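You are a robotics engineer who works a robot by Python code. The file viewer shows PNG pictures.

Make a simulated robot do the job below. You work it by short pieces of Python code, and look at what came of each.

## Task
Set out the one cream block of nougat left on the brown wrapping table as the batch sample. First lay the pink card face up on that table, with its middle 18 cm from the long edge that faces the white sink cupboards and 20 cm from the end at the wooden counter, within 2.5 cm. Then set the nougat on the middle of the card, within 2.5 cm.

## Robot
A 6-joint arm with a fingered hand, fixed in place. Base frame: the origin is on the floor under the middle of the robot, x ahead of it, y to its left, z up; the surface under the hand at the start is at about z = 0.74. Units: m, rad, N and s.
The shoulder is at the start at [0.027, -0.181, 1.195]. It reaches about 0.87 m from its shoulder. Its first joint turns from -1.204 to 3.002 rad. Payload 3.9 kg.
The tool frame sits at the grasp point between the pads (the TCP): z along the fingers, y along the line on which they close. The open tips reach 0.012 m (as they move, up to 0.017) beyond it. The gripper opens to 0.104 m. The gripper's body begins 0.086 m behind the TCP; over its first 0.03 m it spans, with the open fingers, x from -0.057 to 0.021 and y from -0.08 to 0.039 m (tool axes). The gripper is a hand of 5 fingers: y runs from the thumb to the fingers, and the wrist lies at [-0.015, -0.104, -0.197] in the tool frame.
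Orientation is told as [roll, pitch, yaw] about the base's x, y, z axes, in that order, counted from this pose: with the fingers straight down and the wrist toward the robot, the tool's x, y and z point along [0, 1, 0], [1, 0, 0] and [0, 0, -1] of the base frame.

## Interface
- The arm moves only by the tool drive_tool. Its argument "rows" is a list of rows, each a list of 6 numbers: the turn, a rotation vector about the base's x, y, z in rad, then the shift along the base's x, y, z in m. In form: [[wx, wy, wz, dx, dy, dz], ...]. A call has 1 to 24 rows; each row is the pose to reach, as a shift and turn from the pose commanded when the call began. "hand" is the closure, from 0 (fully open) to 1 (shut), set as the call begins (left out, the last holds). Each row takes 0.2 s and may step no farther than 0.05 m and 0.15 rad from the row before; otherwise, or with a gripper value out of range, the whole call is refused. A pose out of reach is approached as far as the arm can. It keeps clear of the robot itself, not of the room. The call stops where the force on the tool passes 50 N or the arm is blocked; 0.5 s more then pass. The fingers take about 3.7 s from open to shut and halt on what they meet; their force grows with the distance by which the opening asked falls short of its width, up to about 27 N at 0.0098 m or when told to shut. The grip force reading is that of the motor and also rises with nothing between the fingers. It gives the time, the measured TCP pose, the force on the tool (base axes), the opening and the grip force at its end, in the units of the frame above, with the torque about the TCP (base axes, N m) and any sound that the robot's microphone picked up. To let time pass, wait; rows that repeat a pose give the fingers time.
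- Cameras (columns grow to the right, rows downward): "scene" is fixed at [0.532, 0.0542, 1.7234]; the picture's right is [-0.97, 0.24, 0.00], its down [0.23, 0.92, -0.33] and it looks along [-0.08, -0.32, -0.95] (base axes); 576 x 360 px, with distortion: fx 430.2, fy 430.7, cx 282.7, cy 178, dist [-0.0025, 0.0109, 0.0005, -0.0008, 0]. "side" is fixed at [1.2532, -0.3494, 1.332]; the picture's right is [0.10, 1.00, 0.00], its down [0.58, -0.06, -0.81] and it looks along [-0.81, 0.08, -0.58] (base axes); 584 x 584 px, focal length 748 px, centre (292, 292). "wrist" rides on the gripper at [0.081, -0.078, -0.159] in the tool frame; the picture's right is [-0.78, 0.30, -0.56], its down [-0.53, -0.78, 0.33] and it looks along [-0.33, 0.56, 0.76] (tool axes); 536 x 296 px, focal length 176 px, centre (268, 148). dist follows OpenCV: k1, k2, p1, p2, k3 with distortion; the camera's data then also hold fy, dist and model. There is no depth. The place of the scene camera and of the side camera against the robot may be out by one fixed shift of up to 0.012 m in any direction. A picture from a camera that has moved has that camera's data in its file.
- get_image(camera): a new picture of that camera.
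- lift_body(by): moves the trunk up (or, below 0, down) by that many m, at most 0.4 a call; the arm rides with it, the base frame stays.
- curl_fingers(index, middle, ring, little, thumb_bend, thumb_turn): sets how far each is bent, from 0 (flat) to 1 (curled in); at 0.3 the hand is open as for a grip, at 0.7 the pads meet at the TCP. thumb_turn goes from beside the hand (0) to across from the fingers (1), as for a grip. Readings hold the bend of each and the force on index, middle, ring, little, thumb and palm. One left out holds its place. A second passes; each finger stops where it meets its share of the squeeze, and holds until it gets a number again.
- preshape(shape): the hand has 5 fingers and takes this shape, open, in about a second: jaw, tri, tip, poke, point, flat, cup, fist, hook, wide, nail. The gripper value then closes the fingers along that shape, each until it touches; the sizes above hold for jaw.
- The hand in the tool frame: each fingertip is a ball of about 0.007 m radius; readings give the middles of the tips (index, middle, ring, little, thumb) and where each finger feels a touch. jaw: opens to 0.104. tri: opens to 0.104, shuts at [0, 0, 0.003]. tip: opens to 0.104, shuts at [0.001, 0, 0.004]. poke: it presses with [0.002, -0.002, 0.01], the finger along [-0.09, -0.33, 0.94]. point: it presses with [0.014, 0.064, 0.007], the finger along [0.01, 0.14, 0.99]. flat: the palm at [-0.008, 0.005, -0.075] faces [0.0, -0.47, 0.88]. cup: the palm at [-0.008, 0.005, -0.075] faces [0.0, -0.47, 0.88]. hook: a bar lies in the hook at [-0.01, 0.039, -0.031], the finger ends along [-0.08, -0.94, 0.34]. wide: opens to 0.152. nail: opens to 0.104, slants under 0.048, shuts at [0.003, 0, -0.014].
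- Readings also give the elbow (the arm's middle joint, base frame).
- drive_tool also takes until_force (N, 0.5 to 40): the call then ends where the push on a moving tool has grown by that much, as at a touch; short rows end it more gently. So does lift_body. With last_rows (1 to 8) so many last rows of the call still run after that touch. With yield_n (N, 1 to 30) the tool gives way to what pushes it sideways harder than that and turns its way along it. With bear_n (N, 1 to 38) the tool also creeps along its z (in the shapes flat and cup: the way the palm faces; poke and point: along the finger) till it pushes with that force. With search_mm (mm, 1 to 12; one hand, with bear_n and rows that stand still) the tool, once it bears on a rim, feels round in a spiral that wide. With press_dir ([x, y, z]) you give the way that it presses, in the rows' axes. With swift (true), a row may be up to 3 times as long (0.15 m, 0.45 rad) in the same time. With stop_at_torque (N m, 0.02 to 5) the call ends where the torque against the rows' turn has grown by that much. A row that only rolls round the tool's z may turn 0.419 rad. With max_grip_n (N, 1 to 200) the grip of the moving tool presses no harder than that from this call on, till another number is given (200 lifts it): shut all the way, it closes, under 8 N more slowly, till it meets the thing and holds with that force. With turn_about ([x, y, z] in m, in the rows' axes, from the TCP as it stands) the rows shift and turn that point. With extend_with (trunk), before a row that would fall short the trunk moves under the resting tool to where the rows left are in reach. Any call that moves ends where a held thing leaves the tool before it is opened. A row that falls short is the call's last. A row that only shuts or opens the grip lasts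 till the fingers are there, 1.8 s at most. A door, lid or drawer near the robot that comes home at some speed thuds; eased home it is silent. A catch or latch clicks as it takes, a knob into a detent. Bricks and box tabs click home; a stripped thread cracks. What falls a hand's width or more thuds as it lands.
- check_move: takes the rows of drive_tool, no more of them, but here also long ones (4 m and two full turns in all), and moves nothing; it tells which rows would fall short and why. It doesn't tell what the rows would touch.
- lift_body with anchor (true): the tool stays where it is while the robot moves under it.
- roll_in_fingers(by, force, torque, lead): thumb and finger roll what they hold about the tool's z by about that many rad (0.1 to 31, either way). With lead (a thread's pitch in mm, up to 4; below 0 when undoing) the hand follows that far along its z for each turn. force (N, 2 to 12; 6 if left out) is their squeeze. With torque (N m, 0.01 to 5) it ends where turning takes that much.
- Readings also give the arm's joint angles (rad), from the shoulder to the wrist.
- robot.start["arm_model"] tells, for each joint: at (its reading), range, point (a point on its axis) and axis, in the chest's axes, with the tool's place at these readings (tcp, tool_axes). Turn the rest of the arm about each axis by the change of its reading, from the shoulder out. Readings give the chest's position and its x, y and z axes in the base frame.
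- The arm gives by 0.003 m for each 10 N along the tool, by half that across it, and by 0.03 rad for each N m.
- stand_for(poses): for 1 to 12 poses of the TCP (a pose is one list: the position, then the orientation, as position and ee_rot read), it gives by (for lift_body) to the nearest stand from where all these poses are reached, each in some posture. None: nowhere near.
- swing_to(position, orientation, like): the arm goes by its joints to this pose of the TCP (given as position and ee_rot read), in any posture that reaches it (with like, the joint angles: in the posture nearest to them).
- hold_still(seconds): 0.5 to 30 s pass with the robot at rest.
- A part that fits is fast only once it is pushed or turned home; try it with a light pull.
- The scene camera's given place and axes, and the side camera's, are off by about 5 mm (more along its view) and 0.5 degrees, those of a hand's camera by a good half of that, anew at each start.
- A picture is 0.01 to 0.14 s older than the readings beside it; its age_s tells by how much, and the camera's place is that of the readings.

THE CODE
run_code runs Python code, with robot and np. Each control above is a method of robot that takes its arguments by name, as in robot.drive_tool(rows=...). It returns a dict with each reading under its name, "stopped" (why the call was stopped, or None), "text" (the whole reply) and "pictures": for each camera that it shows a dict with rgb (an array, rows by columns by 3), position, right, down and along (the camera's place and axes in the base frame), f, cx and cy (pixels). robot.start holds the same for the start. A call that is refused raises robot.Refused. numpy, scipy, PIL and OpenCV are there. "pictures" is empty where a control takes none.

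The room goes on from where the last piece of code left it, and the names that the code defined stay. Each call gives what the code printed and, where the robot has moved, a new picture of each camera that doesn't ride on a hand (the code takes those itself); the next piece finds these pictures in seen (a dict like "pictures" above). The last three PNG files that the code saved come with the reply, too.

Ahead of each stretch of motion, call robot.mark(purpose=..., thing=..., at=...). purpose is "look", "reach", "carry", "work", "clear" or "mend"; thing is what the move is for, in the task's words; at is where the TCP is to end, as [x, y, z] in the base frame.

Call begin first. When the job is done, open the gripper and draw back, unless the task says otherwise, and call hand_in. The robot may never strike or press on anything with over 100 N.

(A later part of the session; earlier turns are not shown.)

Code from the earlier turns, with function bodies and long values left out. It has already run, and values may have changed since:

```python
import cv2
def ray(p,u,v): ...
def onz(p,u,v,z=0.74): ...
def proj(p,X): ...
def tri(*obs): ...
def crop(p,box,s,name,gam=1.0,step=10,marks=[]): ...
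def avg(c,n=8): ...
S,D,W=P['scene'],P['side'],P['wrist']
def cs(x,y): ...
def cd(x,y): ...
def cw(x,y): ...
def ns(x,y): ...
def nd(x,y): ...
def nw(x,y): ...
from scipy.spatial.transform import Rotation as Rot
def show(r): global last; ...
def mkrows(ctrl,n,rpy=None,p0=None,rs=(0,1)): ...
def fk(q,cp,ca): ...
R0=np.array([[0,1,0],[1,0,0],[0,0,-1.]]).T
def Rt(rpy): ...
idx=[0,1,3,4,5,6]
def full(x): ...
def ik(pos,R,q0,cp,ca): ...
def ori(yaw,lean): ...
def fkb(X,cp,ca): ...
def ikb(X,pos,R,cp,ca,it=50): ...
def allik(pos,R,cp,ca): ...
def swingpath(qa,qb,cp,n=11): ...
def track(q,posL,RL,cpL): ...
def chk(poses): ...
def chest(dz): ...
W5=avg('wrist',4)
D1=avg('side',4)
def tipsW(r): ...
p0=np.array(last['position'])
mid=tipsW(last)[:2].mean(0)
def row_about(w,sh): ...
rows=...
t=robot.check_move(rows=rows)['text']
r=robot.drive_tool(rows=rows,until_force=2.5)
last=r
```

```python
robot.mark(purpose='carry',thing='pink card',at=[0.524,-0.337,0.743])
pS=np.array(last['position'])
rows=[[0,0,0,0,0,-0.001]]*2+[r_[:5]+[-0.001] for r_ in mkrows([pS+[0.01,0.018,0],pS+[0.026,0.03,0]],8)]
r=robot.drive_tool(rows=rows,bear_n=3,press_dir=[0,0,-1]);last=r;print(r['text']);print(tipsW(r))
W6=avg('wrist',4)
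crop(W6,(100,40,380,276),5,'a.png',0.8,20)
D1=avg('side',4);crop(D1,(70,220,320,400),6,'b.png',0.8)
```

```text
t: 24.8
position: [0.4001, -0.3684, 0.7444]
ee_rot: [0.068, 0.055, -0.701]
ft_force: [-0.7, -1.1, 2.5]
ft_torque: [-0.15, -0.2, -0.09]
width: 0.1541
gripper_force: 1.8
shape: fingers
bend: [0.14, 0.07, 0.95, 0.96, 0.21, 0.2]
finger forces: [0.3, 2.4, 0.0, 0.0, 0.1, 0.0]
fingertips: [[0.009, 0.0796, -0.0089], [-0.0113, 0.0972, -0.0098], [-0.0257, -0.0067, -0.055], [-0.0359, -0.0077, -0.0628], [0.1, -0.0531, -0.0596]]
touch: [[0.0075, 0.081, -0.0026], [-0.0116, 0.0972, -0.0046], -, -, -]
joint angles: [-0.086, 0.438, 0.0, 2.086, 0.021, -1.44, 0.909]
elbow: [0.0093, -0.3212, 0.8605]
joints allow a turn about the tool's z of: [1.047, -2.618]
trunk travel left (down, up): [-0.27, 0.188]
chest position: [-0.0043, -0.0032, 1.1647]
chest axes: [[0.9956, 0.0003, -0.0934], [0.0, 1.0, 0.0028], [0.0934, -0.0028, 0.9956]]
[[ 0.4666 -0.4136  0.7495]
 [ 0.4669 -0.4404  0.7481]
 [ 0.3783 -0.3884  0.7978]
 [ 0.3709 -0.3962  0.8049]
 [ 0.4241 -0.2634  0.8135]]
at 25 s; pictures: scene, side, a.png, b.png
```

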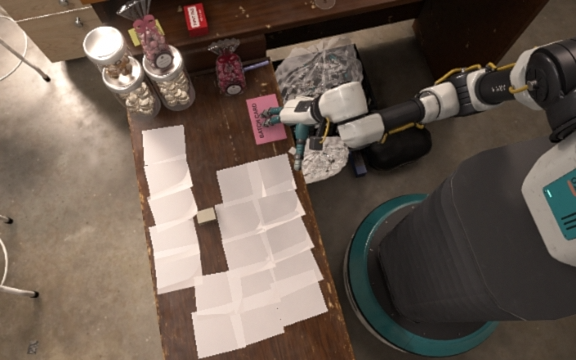

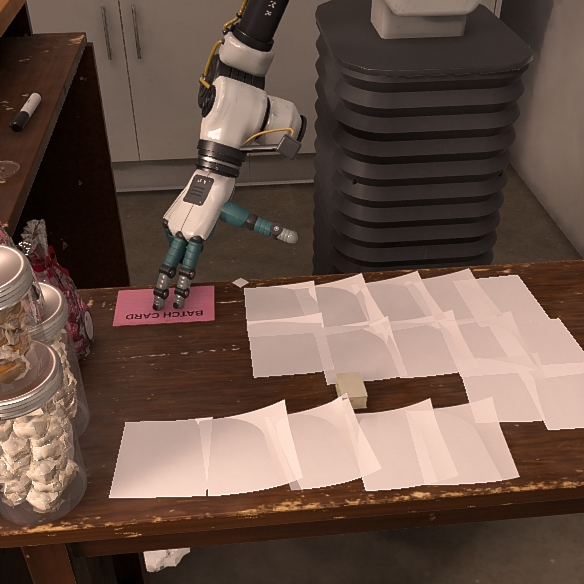

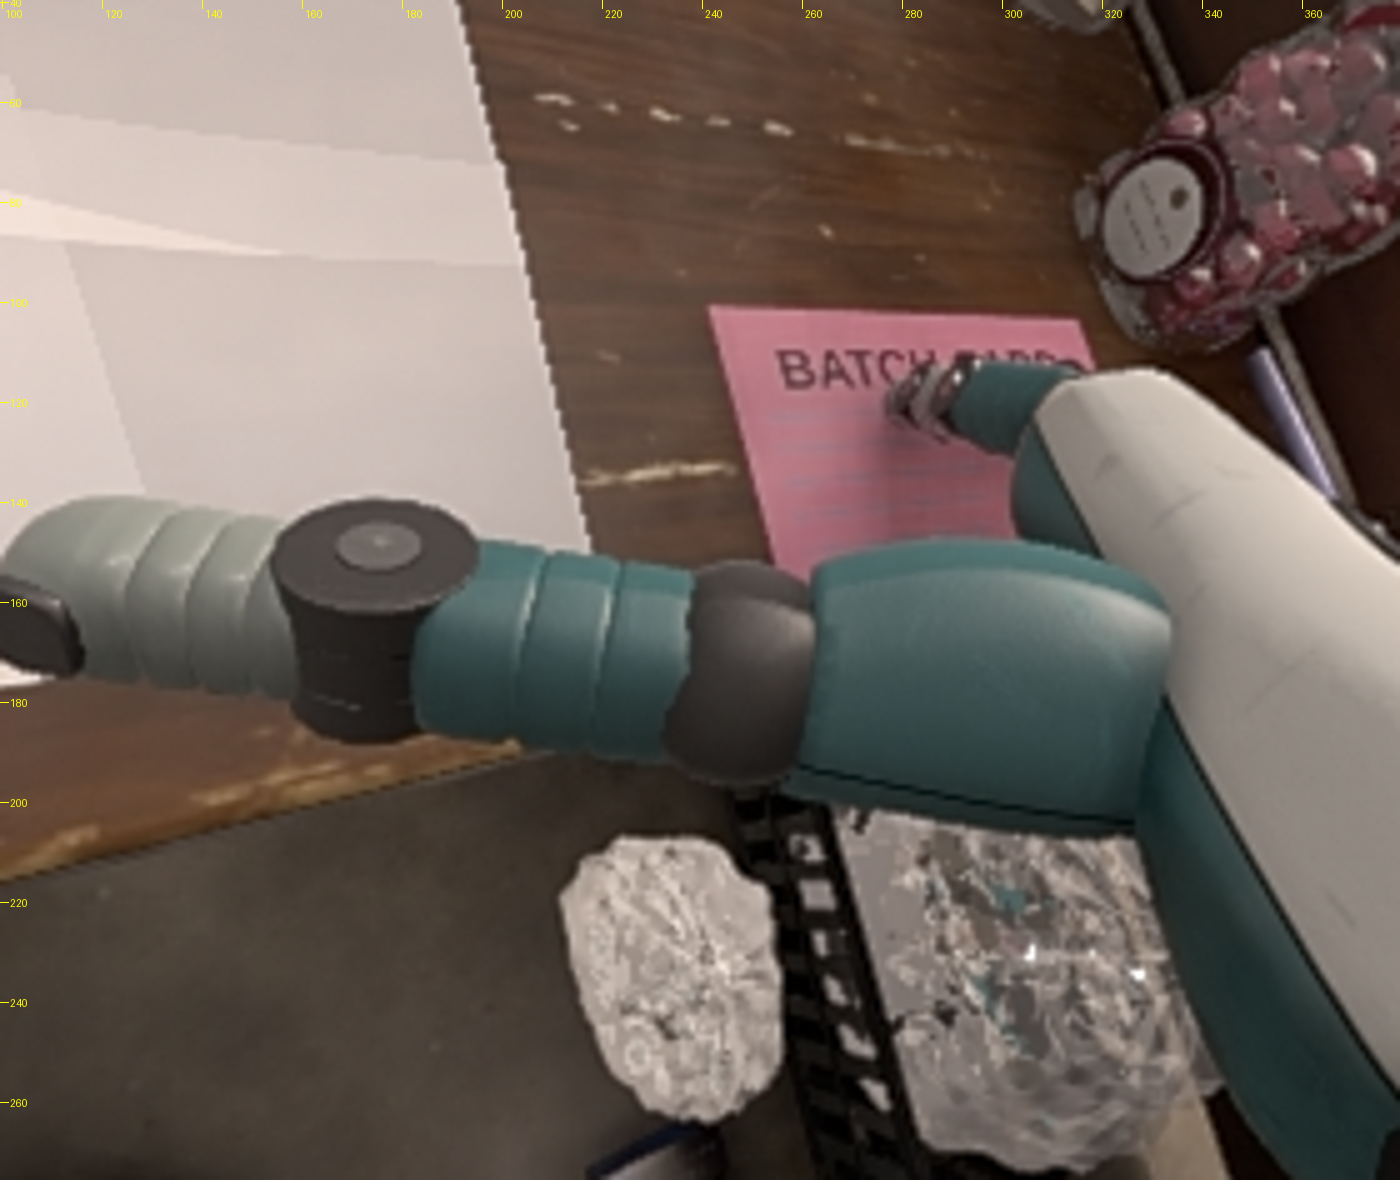

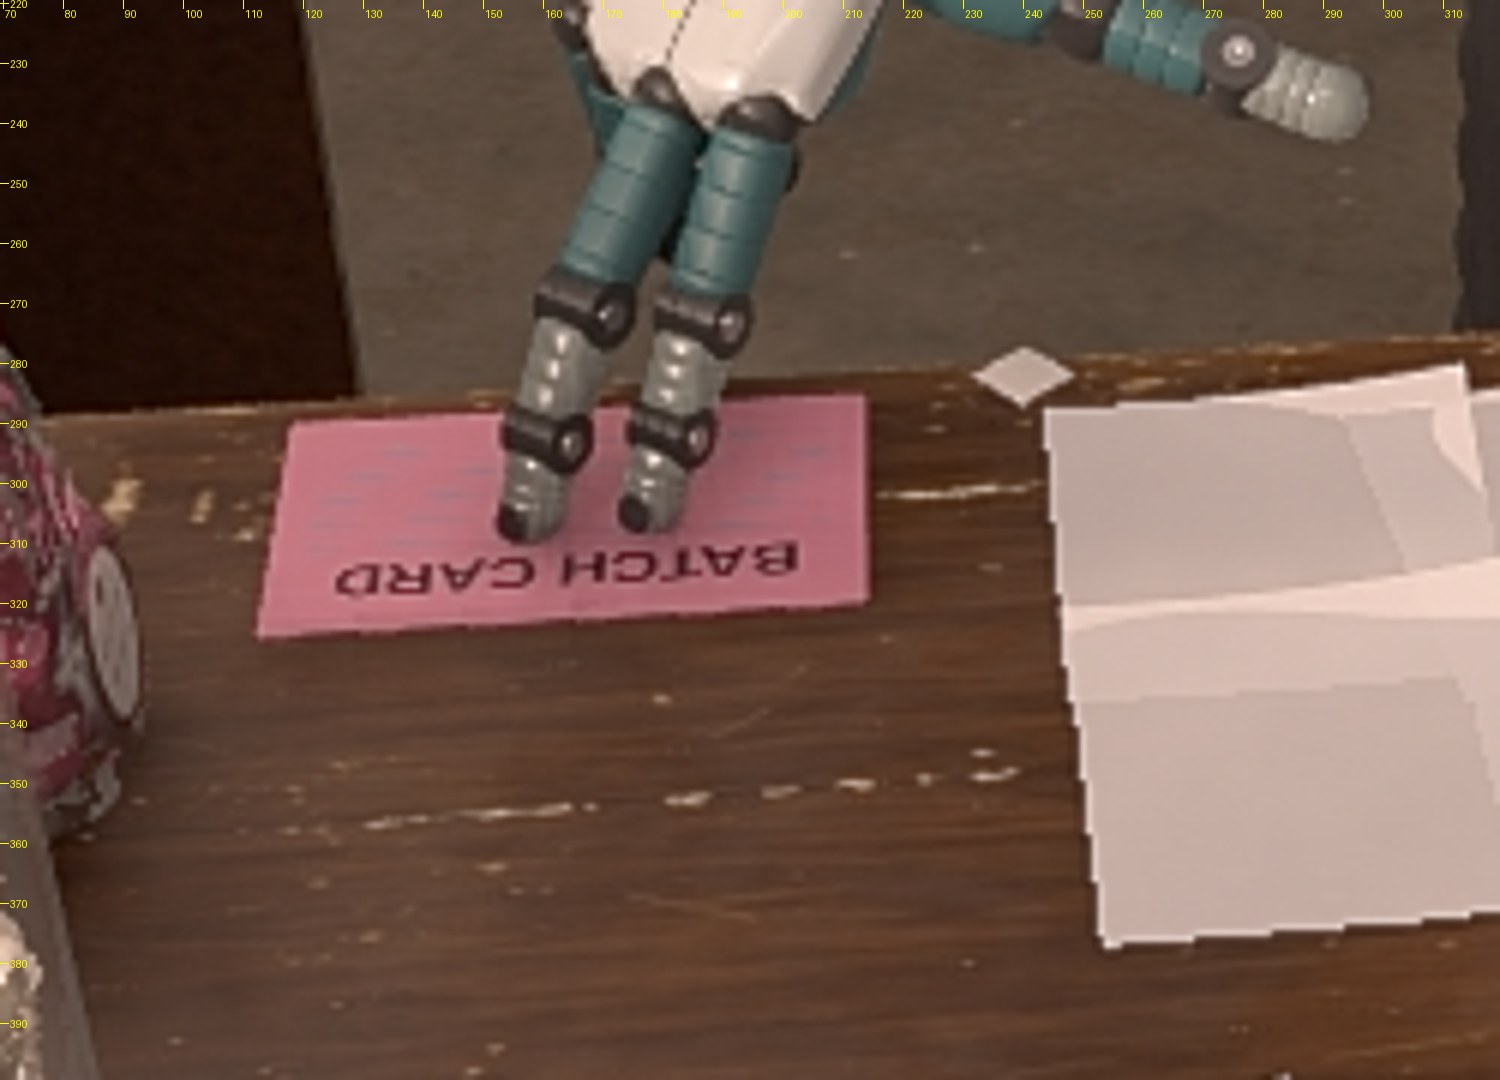

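```python
def cardfit(p,z,box=(0.38,0.66,-0.535,-0.31)):
    xs=np.arange(box[0],box[1],0.0005);ys=np.arange(box[2],box[3],0.0005)
    G=np.stack(np.meshgrid(xs,ys,indexing='ij'),-1).reshape(-1,2);Xw=np.c_[G,np.full(len(G),z)]-p['position']
    c=np.c_[Xw@p['right'],Xw@p['down'],Xw@p['along']]
    K=np.array([[p['f'],0,p['cx']],[0,p.get('fy',p['f']),p['cy']],[0,0,1.]])
    uv=cv2.projectPoints(c,np.zeros(3),np.zeros(3),K,np.array(p.get('dist',np.zeros(5))))[0].reshape(len(xs),len(ys),2).astype(np.float32)
    im=cv2.remap(np.asarray(p['rgb'],np.float32),uv[...,0],uv[...,1],cv2.INTER_LINEAR)
    m=((im[...,0]-im[...,1]>42)&(im[...,2]>im[...,1]-4)&(im[...,0]>105)).astype(np.uint8)
    m=cv2.morphologyEx(m,cv2.MORPH_CLOSE,np.ones((9,9),np.uint8))
    n,l,st,_=cv2.connectedComponentsWithStats(m);k=1+np.argmax(st[1:,4])
    pts=G[(l==k).ravel()].astype(np.float32)*1000
    (cx,cy),(w,h),a=cv2.minAreaRect(pts);return np.array([cx,cy])/1000,(round(w,1),round(h,1)),round(a,1)
zc=0.7465
c1=cardfit(D1,zc);print('start',cardfit(D,zc,(0.38,0.476,-0.535,-0.31)),'now',c1)
edge=onz(*cd(1160,497),zc)[0]; end=onz(*cs(570,325),zc)[1]; print('edge',edge,onz(*cs(1262,680),zc)[0],'end',end,'paper',onz(*cd(1523,1068),zc))
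tgt=np.array([edge+0.18,end+0.198]);d=tgt-c1[0];print(tgt,d)
pS=np.array(last['position'])
rows=mkrows([pS+[0.025,d[1]*0.9,0],pS+[0.06,d[1],0],pS+[d[0]+0.002,d[1],0]],20)
t=robot.check_move(rows=rows)['text'];print(t)
assert t.startswith('every') and 0.11<d[0]<0.14 and 0.02<d[1]<0.037
robot.mark(purpose='carry',thing='pink card',at=[float(a) for a in pS+np.array(rows[-1][3:])])
r=robot.drive_tool(rows=rows,bear_n=3,press_dir=[0,0,-1]);last=r;print(r['text']);print(tipsW(r))
W7=avg('wrist',4)
crop(W7,(0,0,536,296),3,'a.png',0.8,20)
D1=avg('side',4);crop(D1,(70,260,320,440),6,'b.png',0.8);print(cardfit(D1,zc))
```

```text
start (array([ 0.4308, -0.469 ]), (132.0, 79.5), 90.0) now (array([ 0.4516, -0.4382]), (129.1, 79.5), 89.7)
edge 0.40392570640100023 0.4013055432622359 end -0.6030151248703446 paper [ 0.6048 -0.3302  0.7465]
[ 0.5839 -0.405 ] [0.1323 0.0332]
every row is in reach
fingertips at the last pose, as now bent (base frame): [[0.601, -0.379, 0.747], [0.601, -0.405, 0.746], [0.513, -0.353, 0.796], [0.505, -0.362, 0.802], [0.558, -0.229, 0.812]]
t: 29.4
position: [0.5347, -0.3331, 0.7427]
ee_rot: [0.069, 0.054, -0.7]
ft_force: [-0.3, -0.3, 2.2]
ft_torque: [-0.15, -0.18, -0.04]
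width: 0.154
gripper_force: 1.6
shape: fingers
bend: [0.11, 0.06, 0.95, 0.96, 0.2, 0.21]
finger forces: [0.0, 2.3, 0.0, 0.1, 0.0, 0.0]
fingertips: [[0.0124, 0.0828, -0.0111], [-0.0092, 0.0981, -0.0117], [-0.0257, -0.0067, -0.055], [-0.0359, -0.0077, -0.0628], [0.1, -0.0531, -0.0596]]
touch: [-, [-0.0109, 0.0975, -0.0068], -, -, -]
joint angles: [0.374, 0.154, 0.0, 1.621, -0.178, -1.401, 0.705]
elbow: [0.1543, -0.2321, 0.8556]
joints allow a turn about the tool's z of: [1.92, -2.443]
trunk travel left (down, up): [-0.27, 0.188]
chest position: [-0.0037, -0.0021, 1.1645]
chest axes: [[0.9955, 0.0003, -0.0945], [-0.0001, 1.0, 0.0022], [0.0945, -0.0022, 0.9955]]
[[ 0.6059 -0.3779  0.7501]
 [ 0.6036 -0.4042  0.7484]
 [ 0.5128 -0.3531  0.7961]
 [ 0.5054 -0.3609  0.8032]
 [ 0.5585 -0.2281  0.8118]]
(array([ 0.5744, -0.4085]), (78.9, 129.3), 3.0)
at 29 s; pictures: scene, side, a.png, b.png
```

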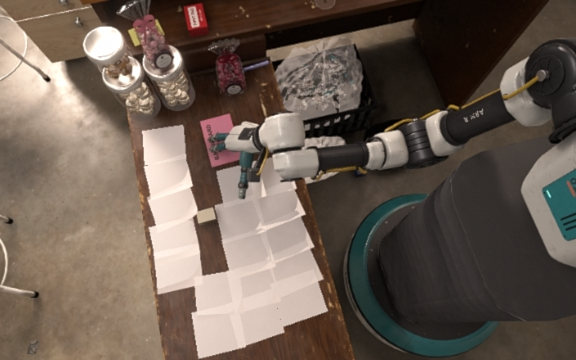

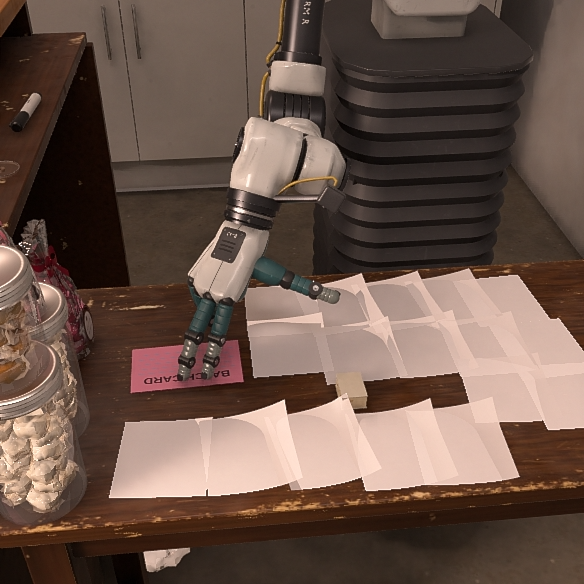

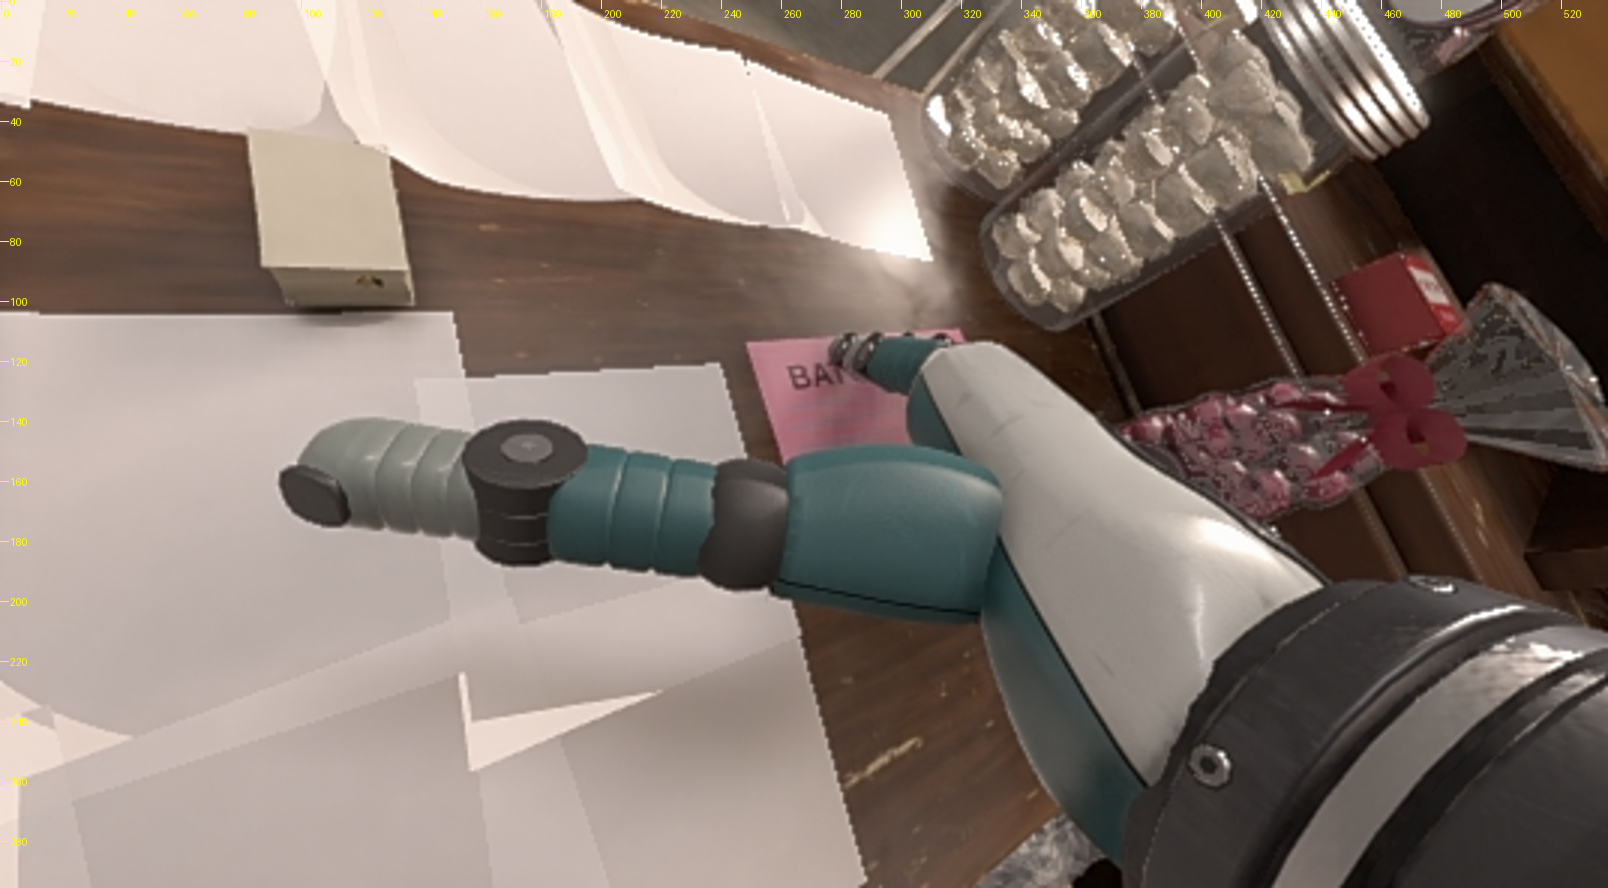

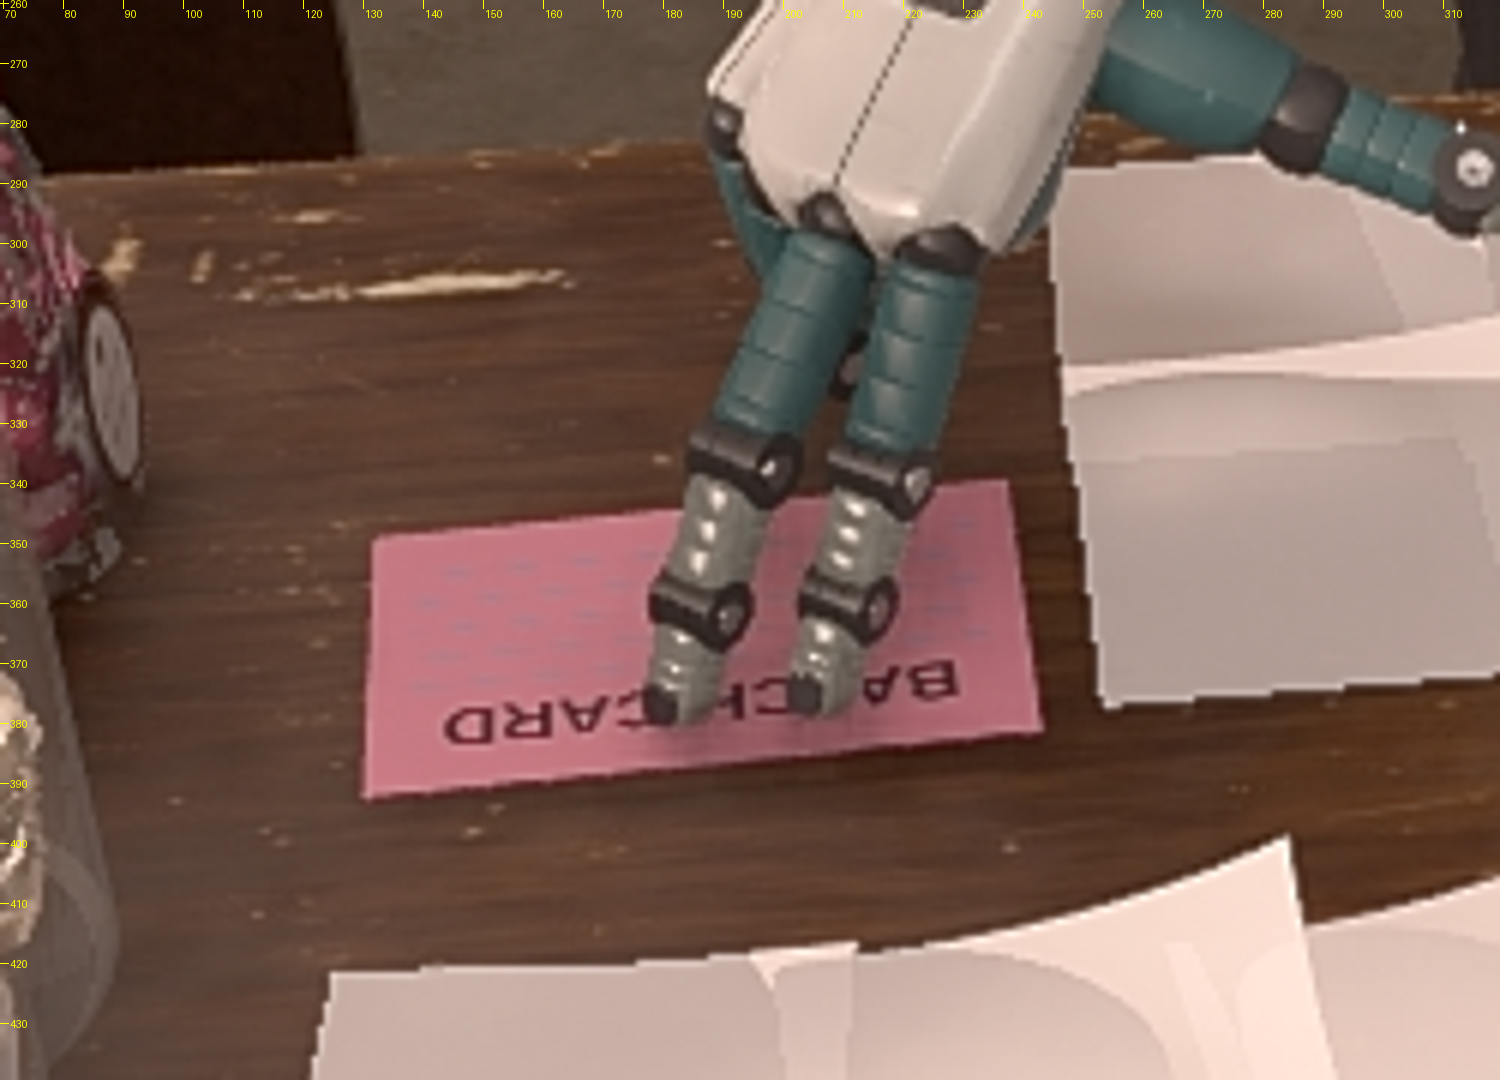

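```python
S1=avg('scene',6);print('scene',cardfit(S1,zc,(0.5,0.66,-0.5,-0.31)))
pS=np.array(last['position'])
rows=mkrows([pS+[0.009,0.002,0]],4)
robot.mark(purpose='carry',thing='pink card',at=[float(a) for a in pS+np.array(rows[-1][3:])])
r=robot.drive_tool(rows=rows,bear_n=3,press_dir=[0,0,-1]);show(r)
D1=avg('side',4);S1=avg('scene',6);print('side',cardfit(D1,zc),'scene',cardfit(S1,zc,(0.5,0.66,-0.5,-0.31)))
W8=avg('wrist',6)
crop(W8,(65,30,165,125),11,'a.png',1.3,10)
```

```text
scene (array([ 0.5765, -0.4075]), (79.9, 130.7), 2.9)
stopped None
t 30.7
position [0.5438, -0.3303, 0.743]
ee_rot [0.067, 0.054, -0.701]
ft_force [-1.4, -0.2, 1.9]
ft_torque [-0.14, -0.21, -0.02]
width 0.1543
gripper_force 1.8
finger forces [2.6, 0.0, 0.1, 0.1, 0.0, 0.1]
fingertips [[0.0082, 0.0809, -0.0092], [-0.0068, 0.0995, -0.0145], [-0.0257, -0.0067, -0.055], [-0.0359, -0.0077, -0.0628], [0.1, -0.0531, -0.0596]]
elbow [0.1631, -0.2295, 0.8599]
joint angles [0.401, 0.143, 0.0, 1.585, -0.188, -1.395, 0.703]
side (array([ 0.5824, -0.405 ]), (79.2, 129.3), 2.9) scene (array([ 0.5863, -0.4411]), (80.2, 56.9), 3.4)
at 31 s; pictures: scene, side, a.png
```

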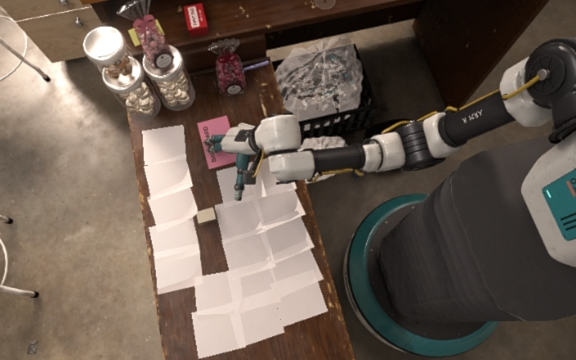

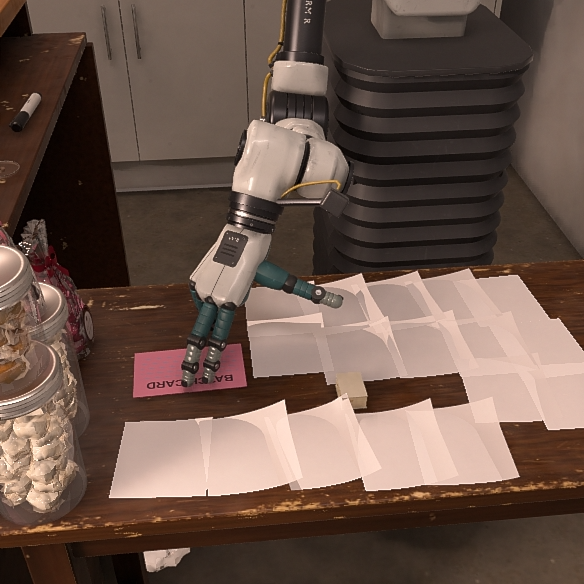

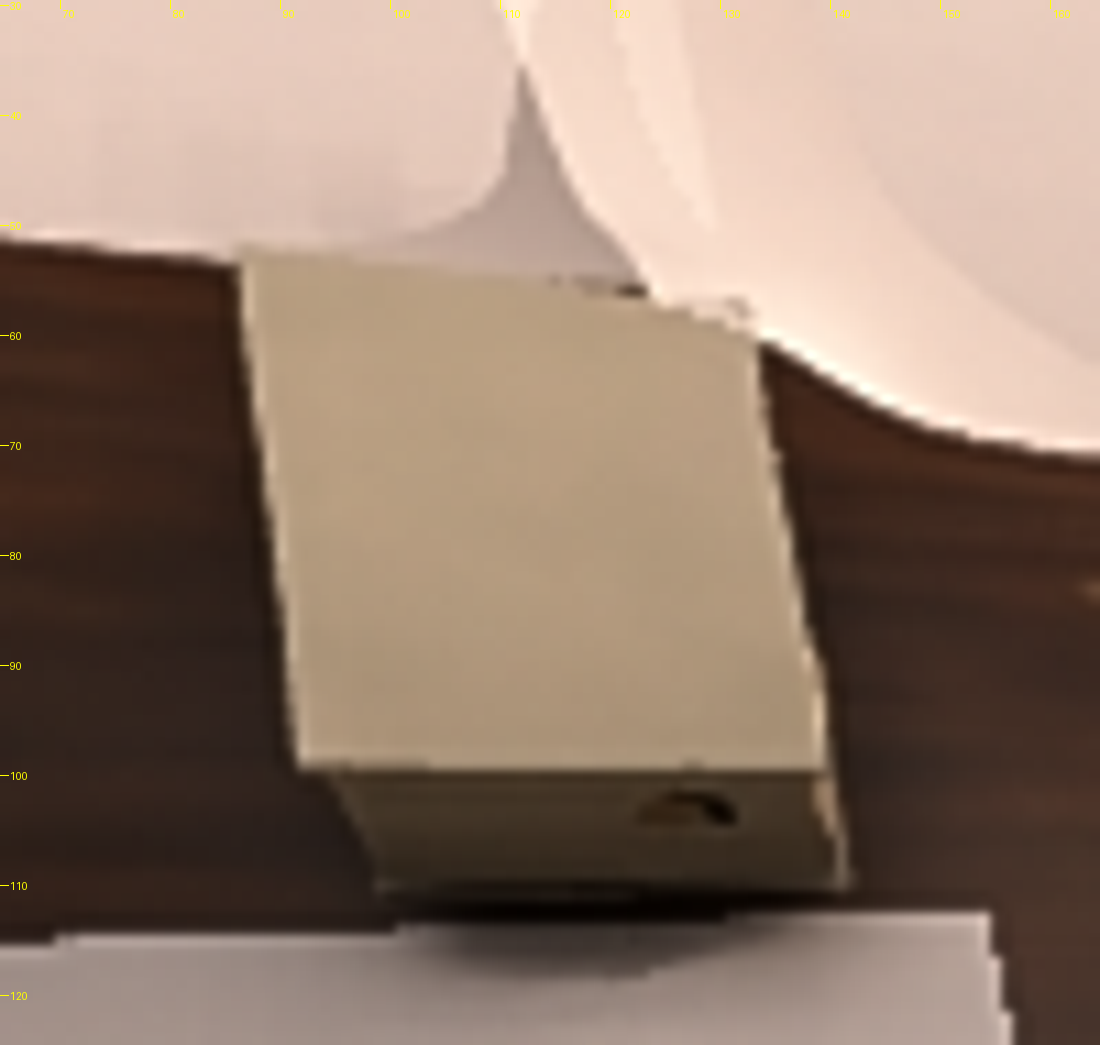

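```python
def n8(x,y): return (W8,65+x/11-.5,30+y/11-.5)
for k,a,b in [('NL',n8(297,768),nw(258,542)),('NR',n8(828,770),nw(560,725)),('FL',n8(236,243),nw(520,255)),('FR',n8(750,300),nw(800,468))]:
    print(k,onz(*a,0.76),tri(a,b))
print('bottom',onz(*n8(375,893),.742),onz(*n8(852,888),.742),'paper',onz(*n8(990,912),.742),tri(n8(990,912),nw(632,918)))
print('curl',onz(*n8(660,303),.763),onz(*n8(900,418),.755),onz(*n8(1095,455),.746))
cp=np.array(last['chest position']);ca=last['chest axes'];qc=np.array(last['joint angles'])[idx]
for yaw in [-1.57,1.57]:
  for lean in [0.1,0.2,0.3]:
    e_=list(ori(yaw,lean).as_euler('xyz'));h_=list(ori((yaw-0.7)/2,lean/2).as_euler('xyz'))
    print(yaw,lean)
    chk([[0.56,-0.3,0.81]+h_,[0.63,-0.216,0.80]+e_,[0.642,-0.216,0.78]+e_,[0.642,-0.216,0.755]+e_])
for dz in [-0.04,-0.08]:
  c_,a_=chest(dz)
  for lean in [0,0.1,0.2]:
    X,e,sv,ps=ikb(qc[None],np.array([0.642,-0.216,0.78]),ori(-1.57,lean).as_matrix()@R0,c_,a_,150)
    print(dz,lean,X[0].round(2),e.round(4),sv.round(3),ps[0,2].round(2),ps[0,4].round(2))
```

```text
NL [ 0.6299 -0.2002  0.76  ] (array([ 0.6489, -0.193 ,  0.7272]), [0.0012, 0.0012])
NR [ 0.6306 -0.2282  0.76  ] (array([ 0.6283, -0.2281,  0.7615]), [0.0012, 0.0012])
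FL [ 0.6709 -0.1992  0.76  ] (array([ 0.6558, -0.2036,  0.7759]), [0.001, 0.001])
FR [ 0.6716 -0.2275  0.76  ] (array([ 0.6607, -0.2289,  0.7695]), [0.0021, 0.0021])
bottom [ 0.6309 -0.2001  0.742 ] [ 0.6311 -0.2283  0.742 ] paper [ 0.6288 -0.2374  0.742 ] (array([ 0.6344, -0.2375,  0.7304]), [0.0007, 0.0007])
curl [ 0.6676 -0.2222  0.763 ] [ 0.6662 -0.2362  0.755 ] [ 0.6719 -0.2506  0.746 ]
-1.57 0.1
every row is in reach
   [ 0.56  -0.3    0.81   0.045 -0.021 -1.135] [ 0.57 -0.05  1.49 -0.63 -1.61  1.02] 0.0 -0.143 [ 0.21 -0.16  0.88] [ 0.49 -0.21  1.  ]
   [ 0.63  -0.216  0.8    0.1   -0.    -1.57 ] [ 0.91 -0.21  0.83 -0.8  -1.64  1.69] 0.0 -0.084 [ 0.29 -0.11  0.96] [ 0.6  -0.11  0.99]
   [ 0.642 -0.216  0.78   0.1   -0.    -1.57 ] [ 0.96 -0.2   0.68 -0.78 -1.57  1.77] 0.0 -0.068 [ 0.3  -0.11  0.97] [ 0.61 -0.11  0.97]
   [ 0.642 -0.216  0.755  0.1   -0.    -1.57 ] [ 0.96 -0.19  0.59 -0.78 -1.5   1.82] 0.0 -0.059 [ 0.3  -0.12  0.97] [ 0.61 -0.11  0.95]
-1.57 0.2
every row is in reach
   [ 0.56  -0.3    0.81   0.091 -0.042 -1.137] [ 0.54 -0.05  1.53 -0.63 -1.57  1.05] 0.0 -0.143 [ 0.21 -0.16  0.88] [ 0.48 -0.21  1.  ]
   [ 0.63  -0.216  0.8    0.2   -0.    -1.57 ] [ 0.83 -0.22  0.96 -0.83 -1.59  1.71] 0.0 -0.098 [ 0.27 -0.11  0.94] [ 0.58 -0.11  0.99]
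   [ 0.642 -0.216  0.78   0.2   -0.    -1.57 ] [ 0.87 -0.21  0.82 -0.81 -1.53  1.78] 0.0 -0.084 [ 0.28 -0.11  0.95] [ 0.59 -0.11  0.97]
   [ 0.642 -0.216  0.755  0.2   -0.    -1.57 ] [ 0.86 -0.2   0.75 -0.81 -1.47  1.84] 0.0 -0.077 [ 0.28 -0.11  0.95] [ 0.59 -0.11  0.95]
-1.57 0.3
every row is in reach
   [ 0.56  -0.3    0.81   0.136 -0.063 -1.139] [ 0.51 -0.05  1.56 -0.63 -1.53  1.07] 0.0 -0.142 [ 0.2  -0.16  0.87] [ 0.47 -0.21  1.  ]
   [ 0.63  -0.216  0.8    0.3   -0.    -1.57 ] [ 0.76 -0.23  1.06 -0.86 -1.53  1.74] 0.0 -0.108 [ 0.26 -0.1   0.93] [ 0.56 -0.11  0.98]
   [ 0.642 -0.216  0.78   0.3   -0.    -1.57 ] [ 0.79 -0.22  0.94 -0.85 -1.47  1.81] 0.0 -0.097 [ 0.26 -0.11  0.93] [ 0.57 -0.11  0.96]
   [ 0.642 -0.216  0.755  0.3   -0.    -1.57 ] [ 0.78 -0.21  0.87 -0.85 -1.41  1.86] 0.0 -0.09 [ 0.26 -0.11  0.93] [ 0.57 -0.11  0.94]
1.57 0.1
would fall short: row 4 (row 4: the arm is stretched; short by 0.026 m and 0.0 rad; the last pose is in reach with the trunk moved by -0.1 m; with extend_with the robot looks for a place from which the rows are in reach)
   [ 0.56  -0.3    0.81  -0.021 -0.045  0.435] [ 0.46  0.39  1.73  0.64 -1.43 -0.33] 0.0 -0.12 [ 0.17 -0.31  0.89] [ 0.46 -0.36  1.  ]
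   [ 0.63  -0.216  0.8   -0.1   -0.     1.57 ] [ 1.07  0.16  0.78  0.75 -1.72 -1.6 ] 0.0 -0.047 [ 0.32 -0.23  1.01] [ 0.63 -0.32  1.  ]
   [ 0.642 -0.216  0.78  -0.1   -0.     1.57 ] [ 1.3   0.15  0.26  0.71 -1.5  -1.8 ] 0.0005 -0.003 [ 0.35 -0.23  1.06] [ 0.64 -0.32  0.98]
   [ 0.642 -0.216  0.755 -0.1   -0.     1.57 ] [ 1.33  0.15  0.12  0.71 -1.4  -1.88] 0.0647 0.029 [ 0.36 -0.23  1.12] [ 0.64 -0.32  1.  ]
1.57 0.2
every row is in reach
   [ 0.56  -0.3    0.81  -0.042 -0.091  0.437] [ 0.43  0.4   1.76  0.65 -1.37 -0.33] 0.0 -0.119 [ 0.16 -0.31  0.88] [ 0.45 -0.36  1.  ]
   [ 0.63  -0.216  0.8   -0.2   -0.     1.57 ] [ 0.96  0.18  0.99  0.79 -1.7  -1.59] 0.0 -0.07 [ 0.3  -0.24  0.97] [ 0.61 -0.32  1.  ]
   [ 0.642 -0.216  0.78  -0.2   -0.     1.57 ] [ 1.03  0.17  0.8   0.77 -1.61 -1.68] 0.0 -0.05 [ 0.32 -0.23  0.99] [ 0.62 -0.32  0.98]
   [ 0.642 -0.216  0.755 -0.2   -0.     1.57 ] [ 1.05  0.16  0.68  0.76 -1.54 -1.75] 0.0 -0.038 [ 0.32 -0.23  1.  ] [ 0.62 -0.32  0.95]
1.57 0.3
every row is in reach
   [ 0.56  -0.3    0.81  -0.064 -0.136  0.439] [ 0.39  0.42  1.79  0.65 -1.31 -0.33] 0.0 -0.117 [ 0.15 -0.31  0.88] [ 0.44 -0.36  0.99]
   [ 0.63  -0.216  0.8   -0.3   -0.     1.57 ] [ 0.87  0.19  1.15  0.82 -1.66 -1.6 ] 0.0 -0.086 [ 0.28 -0.24  0.95] [ 0.59 -0.32  0.99]
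   [ 0.642 -0.216  0.78  -0.3   -0.     1.57 ] [ 0.92  0.18  0.99  0.8  -1.59 -1.67] 0.0 -0.071 [ 0.29 -0.24  0.96] [ 0.6  -0.32  0.97]
   [ 0.642 -0.216  0.755 -0.3   -0.     1.57 ] [ 0.92  0.17  0.91  0.79 -1.53 -1.73] 0.0 -0.063 [ 0.3  -0.24  0.96] [ 0.6  -0.32  0.95]
-0.04 0 [ 1.05 -0.2   0.72 -0.77 -1.73  1.64] [0.] [-0.072] [ 0.32 -0.11  0.95] [ 0.63 -0.11  0.98]
-0.04 0.1 [ 0.96 -0.21  0.87 -0.8  -1.69  1.65] [0.] [-0.089] [ 0.31 -0.11  0.92] [ 0.61 -0.11  0.97]
-0.04 0.2 [ 0.89 -0.23  1.   -0.83 -1.64  1.67] [0.] [-0.101] [ 0.29 -0.11  0.9 ] [ 0.59 -0.11  0.97]
-0.08 0 [ 1.07 -0.22  0.89 -0.8  -1.84  1.54] [0.] [-0.089] [ 0.33 -0.11  0.9 ] [ 0.63 -0.11  0.98]
-0.08 0.1 [ 1.   -0.23  1.02 -0.83 -1.79  1.55] [0.] [-0.102] [ 0.32 -0.1   0.88] [ 0.61 -0.11  0.97]
-0.08 0.2 [ 0.93 -0.24  1.13 -0.86 -1.74  1.57] [0.] [-0.113] [ 0.3  -0.1   0.86] [ 0.59 -0.11  0.97]
at 31 s; pictures: scene, side
```

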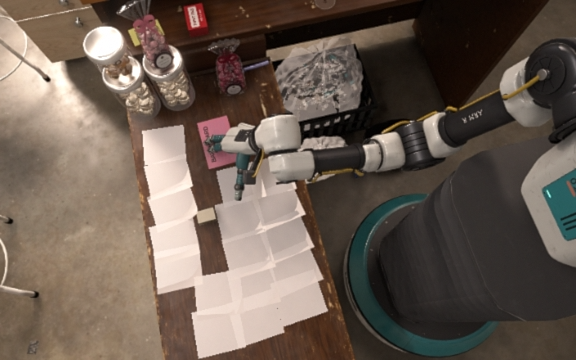

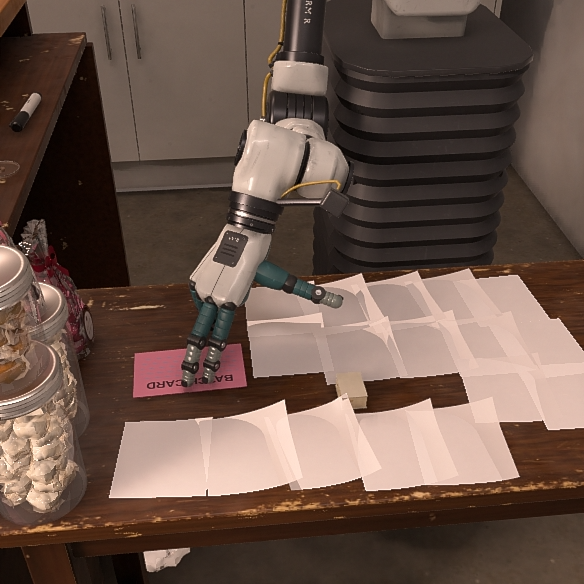

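```python
pS=np.array(last['position'])
robot.mark(purpose='clear',thing='pink card',at=[float(a) for a in pS+[0.003,0.004,0.035]])
r=robot.drive_tool(rows=[[0,0,0,0,0,0.005],[0,0,0,0,0,0.014],[0,0,0,0.001,0.001,0.025],[0,0,0,0.003,0.004,0.035]]);last=r
eG=[float(a) for a in ori(-1.545,0.08).as_euler('xyz')]
rows=mkrows([[0.575,-0.29,0.825],[0.635,-0.222,0.82],[0.644,-0.2145,0.79]],15,eG)
t=robot.check_move(rows=rows)['text'];print(t);assert t.startswith('every')
robot.mark(purpose='reach',thing='cream block of nougat',at=[0.644,-0.2145,0.756])
r=robot.drive_tool(rows=rows,hand=0.52);last=r;print(r['text']);print(tipsW(r))
W9=avg('wrist',6);D1=avg('side',4);S1=avg('scene',6)
print('side',cardfit(D1,zc),'scene',cardfit(S1,zc,(0.5,0.66,-0.5,-0.31)))
crop(W9,(180,100,340,260),7,'a.png',1,10)
crop(D1,(270,280,430,440),7,'b.png',1,10,tipsW(r))
```

```text
every row is in reach
fingertips at the last pose, as now bent (base frame): [[0.654, -0.293, 0.8], [0.635, -0.312, 0.801], [0.614, -0.208, 0.843], [0.603, -0.207, 0.849], [0.737, -0.158, 0.858]]
t: 36.2
position: [0.6431, -0.2148, 0.7915]
ee_rot: [0.076, 0.002, -1.541]
ft_force: [0.0, 0.7, -0.1]
ft_torque: [0.0, 0.01, 0.01]
width: 0.0488
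gripper_force: 0.1
shape: tri
bend: [0.51, 0.51, 0.95, 0.96, 0.52, 1.0]
finger forces: [0.1, 0.0, 0.0, 0.0, 0.1, 0.0]
fingertips: [[0.0099, 0.0316, 0.0039], [-0.0089, 0.0318, 0.0043], [-0.0257, -0.0067, -0.055], [-0.0359, -0.0077, -0.0628], [0.0003, -0.0327, 0.0017]]
joint angles: [0.965, -0.208, 0.0, 0.703, -0.782, -1.595, 1.712]
elbow: [0.3026, -0.1142, 0.9765]
joints allow a turn about the tool's z of: [0.349, -2.967]
trunk travel left (down, up): [-0.27, 0.188]
chest position: [-0.0022, -0.0011, 1.1642]
chest axes: [[0.9954, 0.0001, -0.0958], [0.0, 1.0, 0.0014], [0.0958, -0.0014, 0.9954]]
[[ 0.6542 -0.2461  0.7883]
 [ 0.6355 -0.2468  0.7865]
 [ 0.6131 -0.2091  0.8444]
 [ 0.6023 -0.2084  0.8514]
 [ 0.6426 -0.1821  0.7899]]
side (array([ 0.5798, -0.4007]), (79.4, 129.9), 3.1) scene (array([ 0.5821, -0.3996]), (80.2, 132.0), 3.0)
at 36 s; pictures: scene, side, a.png, b.png
```

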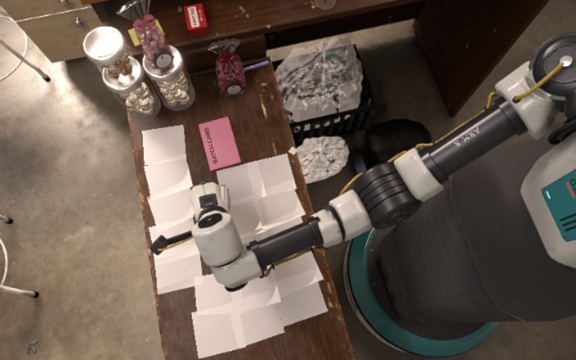

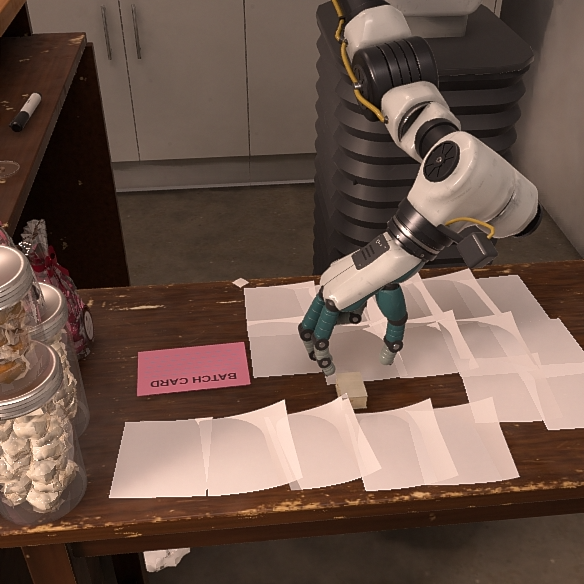

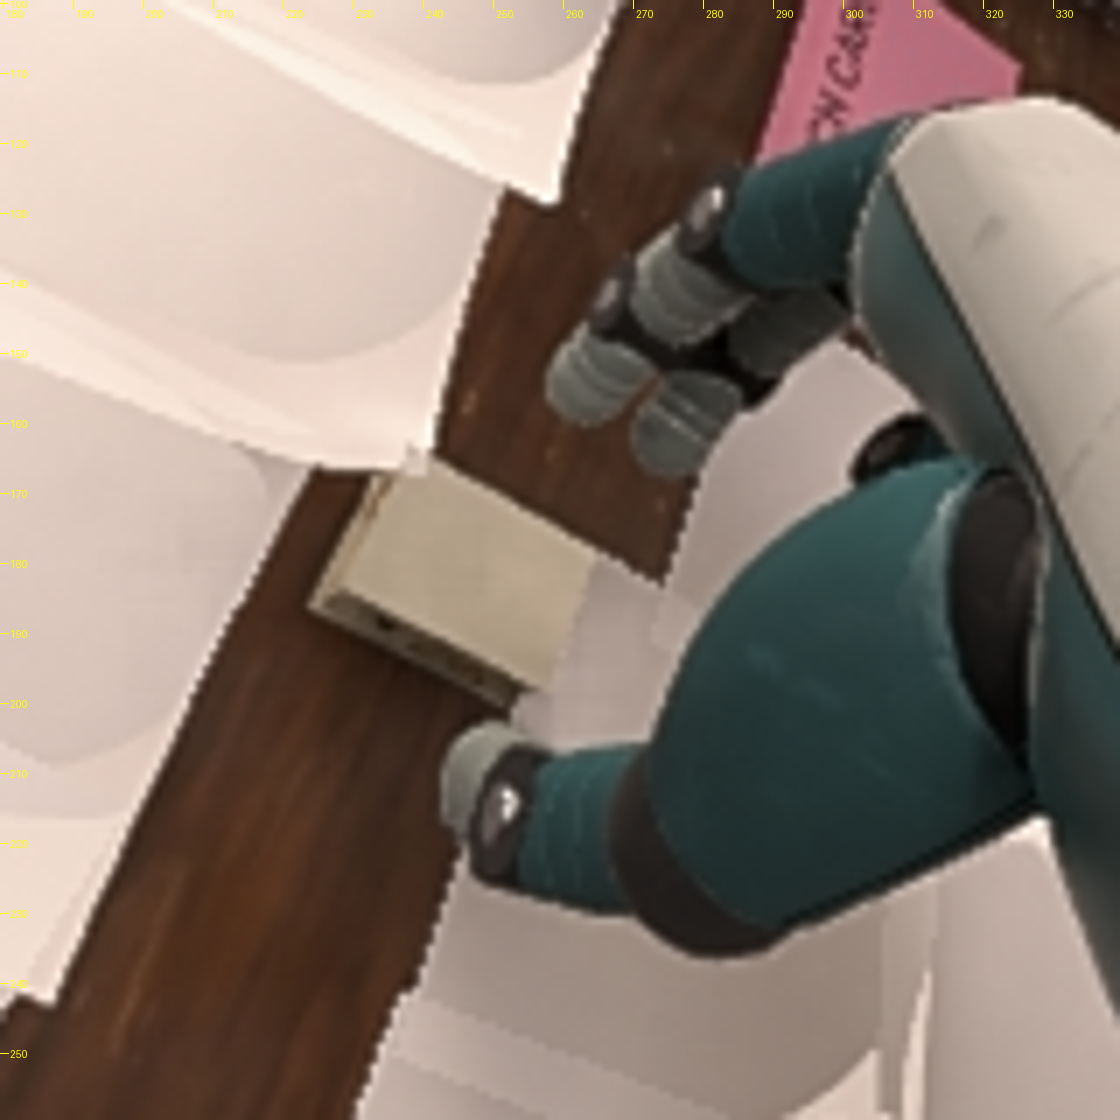

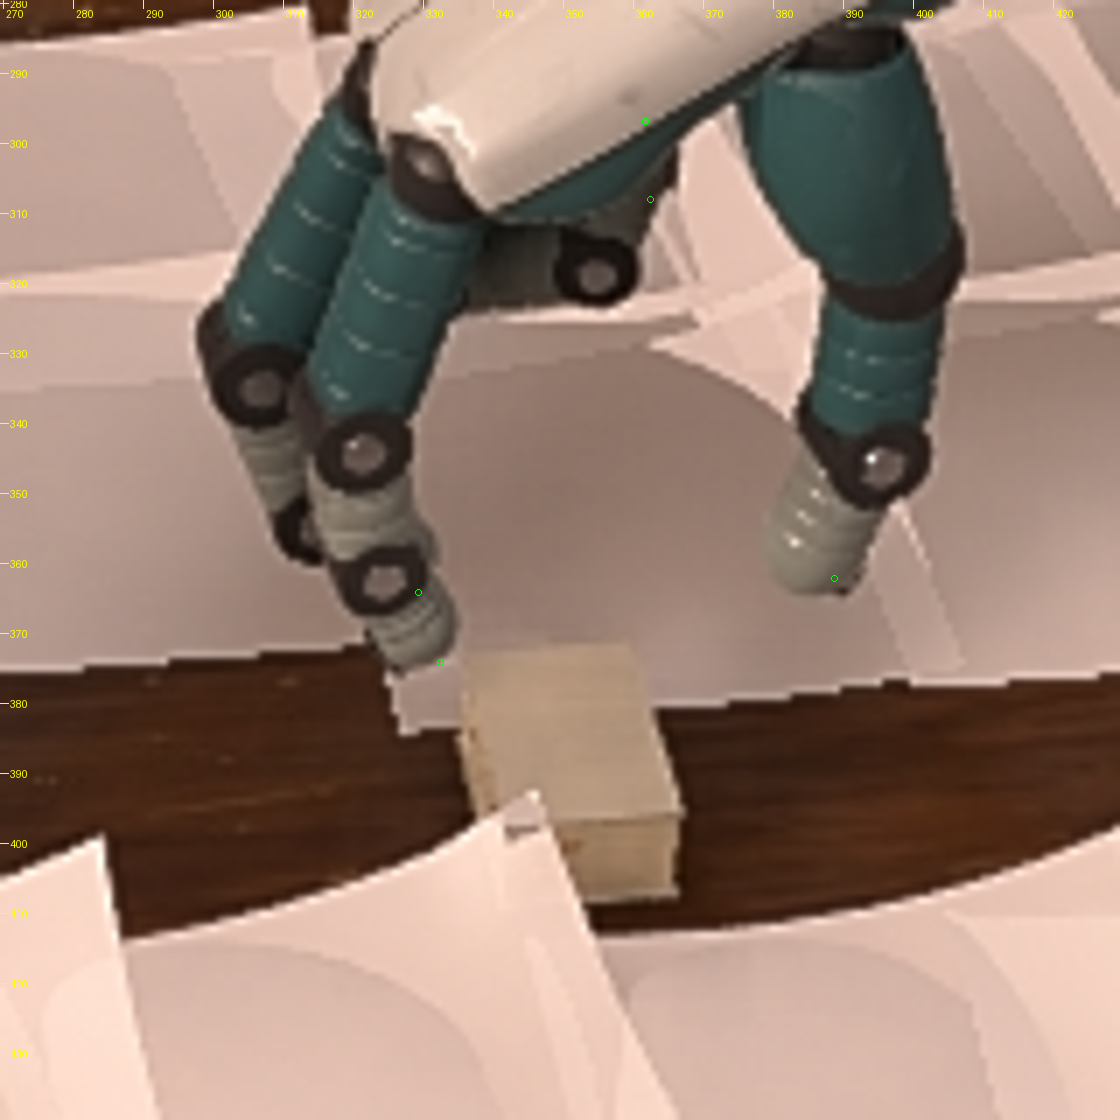

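```python
def n9(x,y): return (W9,180+x/7-.5,100+y/7-.5)
def d9(x,y): return (D1,270+x/7-.5,280+y/7-.5)
for k,a,b,c in [('NL',n9(545,692),n8(297,768),nd(642,188)),('NR',n9(597,550),n8(828,770),nd(258,215)),('FL',n9(338,585),n8(236,243),nd(768,582)),('FR',n9(412,445),n8(750,300),nd(352,612)),('curl',n9(430,477),n8(660,303),nd(430,524))]:
    print(k,onz(*a,0.76),tri(a,b),tri(a,c))
print('index',tri(n9(588,385),d9(422,632)),onz(*n9(588,385),0.7883),tipsW(last)[0])
print('middle',onz(*n9(673,437),0.7865),tipsW(last)[1])
print('thumb',tri(n9(487,770),d9(812,548)),onz(*n9(487,770),0.7899),tipsW(last)[4])
print('wrapper edge',onz(*n9(445,390),0.755),onz(*n9(470,300),0.746))
```

```text
NL [ 0.6335 -0.2035  0.76  ] (array([ 0.632 , -0.2019,  0.7587]), [0.0023, 0.0023]) (array([ 0.6308, -0.2069,  0.7634]), [0.0054, 0.0054])
NR [ 0.6341 -0.2315  0.76  ] (array([ 0.6328, -0.2301,  0.7586]), [0.0022, 0.0022]) (array([ 0.6309, -0.2347,  0.763 ]), [0.0054, 0.0054])
FL [ 0.6738 -0.2022  0.76  ] (array([ 0.6729, -0.2007,  0.7592]), [0.002, 0.002]) (array([ 0.6716, -0.2052,  0.7648]), [0.0051, 0.0051])
FR [ 0.6736 -0.2305  0.76  ] (array([ 0.673 , -0.2289,  0.7598]), [0.0016, 0.0016]) (array([ 0.6707, -0.2338,  0.7631]), [0.0053, 0.0053])
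curl [ 0.6681 -0.227   0.76  ] (array([ 0.6683, -0.2236,  0.7635]), [0.0017, 0.0017]) (array([ 0.6664, -0.2282,  0.7669]), [0.0049, 0.0049])
index (array([ 0.6539, -0.246 ,  0.7895]), [0.0047, 0.0047]) [ 0.6572 -0.2425  0.7883] [ 0.6542 -0.2461  0.7883]
middle [ 0.6388 -0.2441  0.7865] [ 0.6355 -0.2468  0.7865]
thumb (array([ 0.6473, -0.1825,  0.7958]), [0.0056, 0.0056]) [ 0.649  -0.1793  0.7899] [ 0.6426 -0.1821  0.7899]
wrapper edge [ 0.6719 -0.2461  0.755 ] [ 0.674  -0.2718  0.746 ]
at 36 s; pictures: none, as the robot has not moved
```

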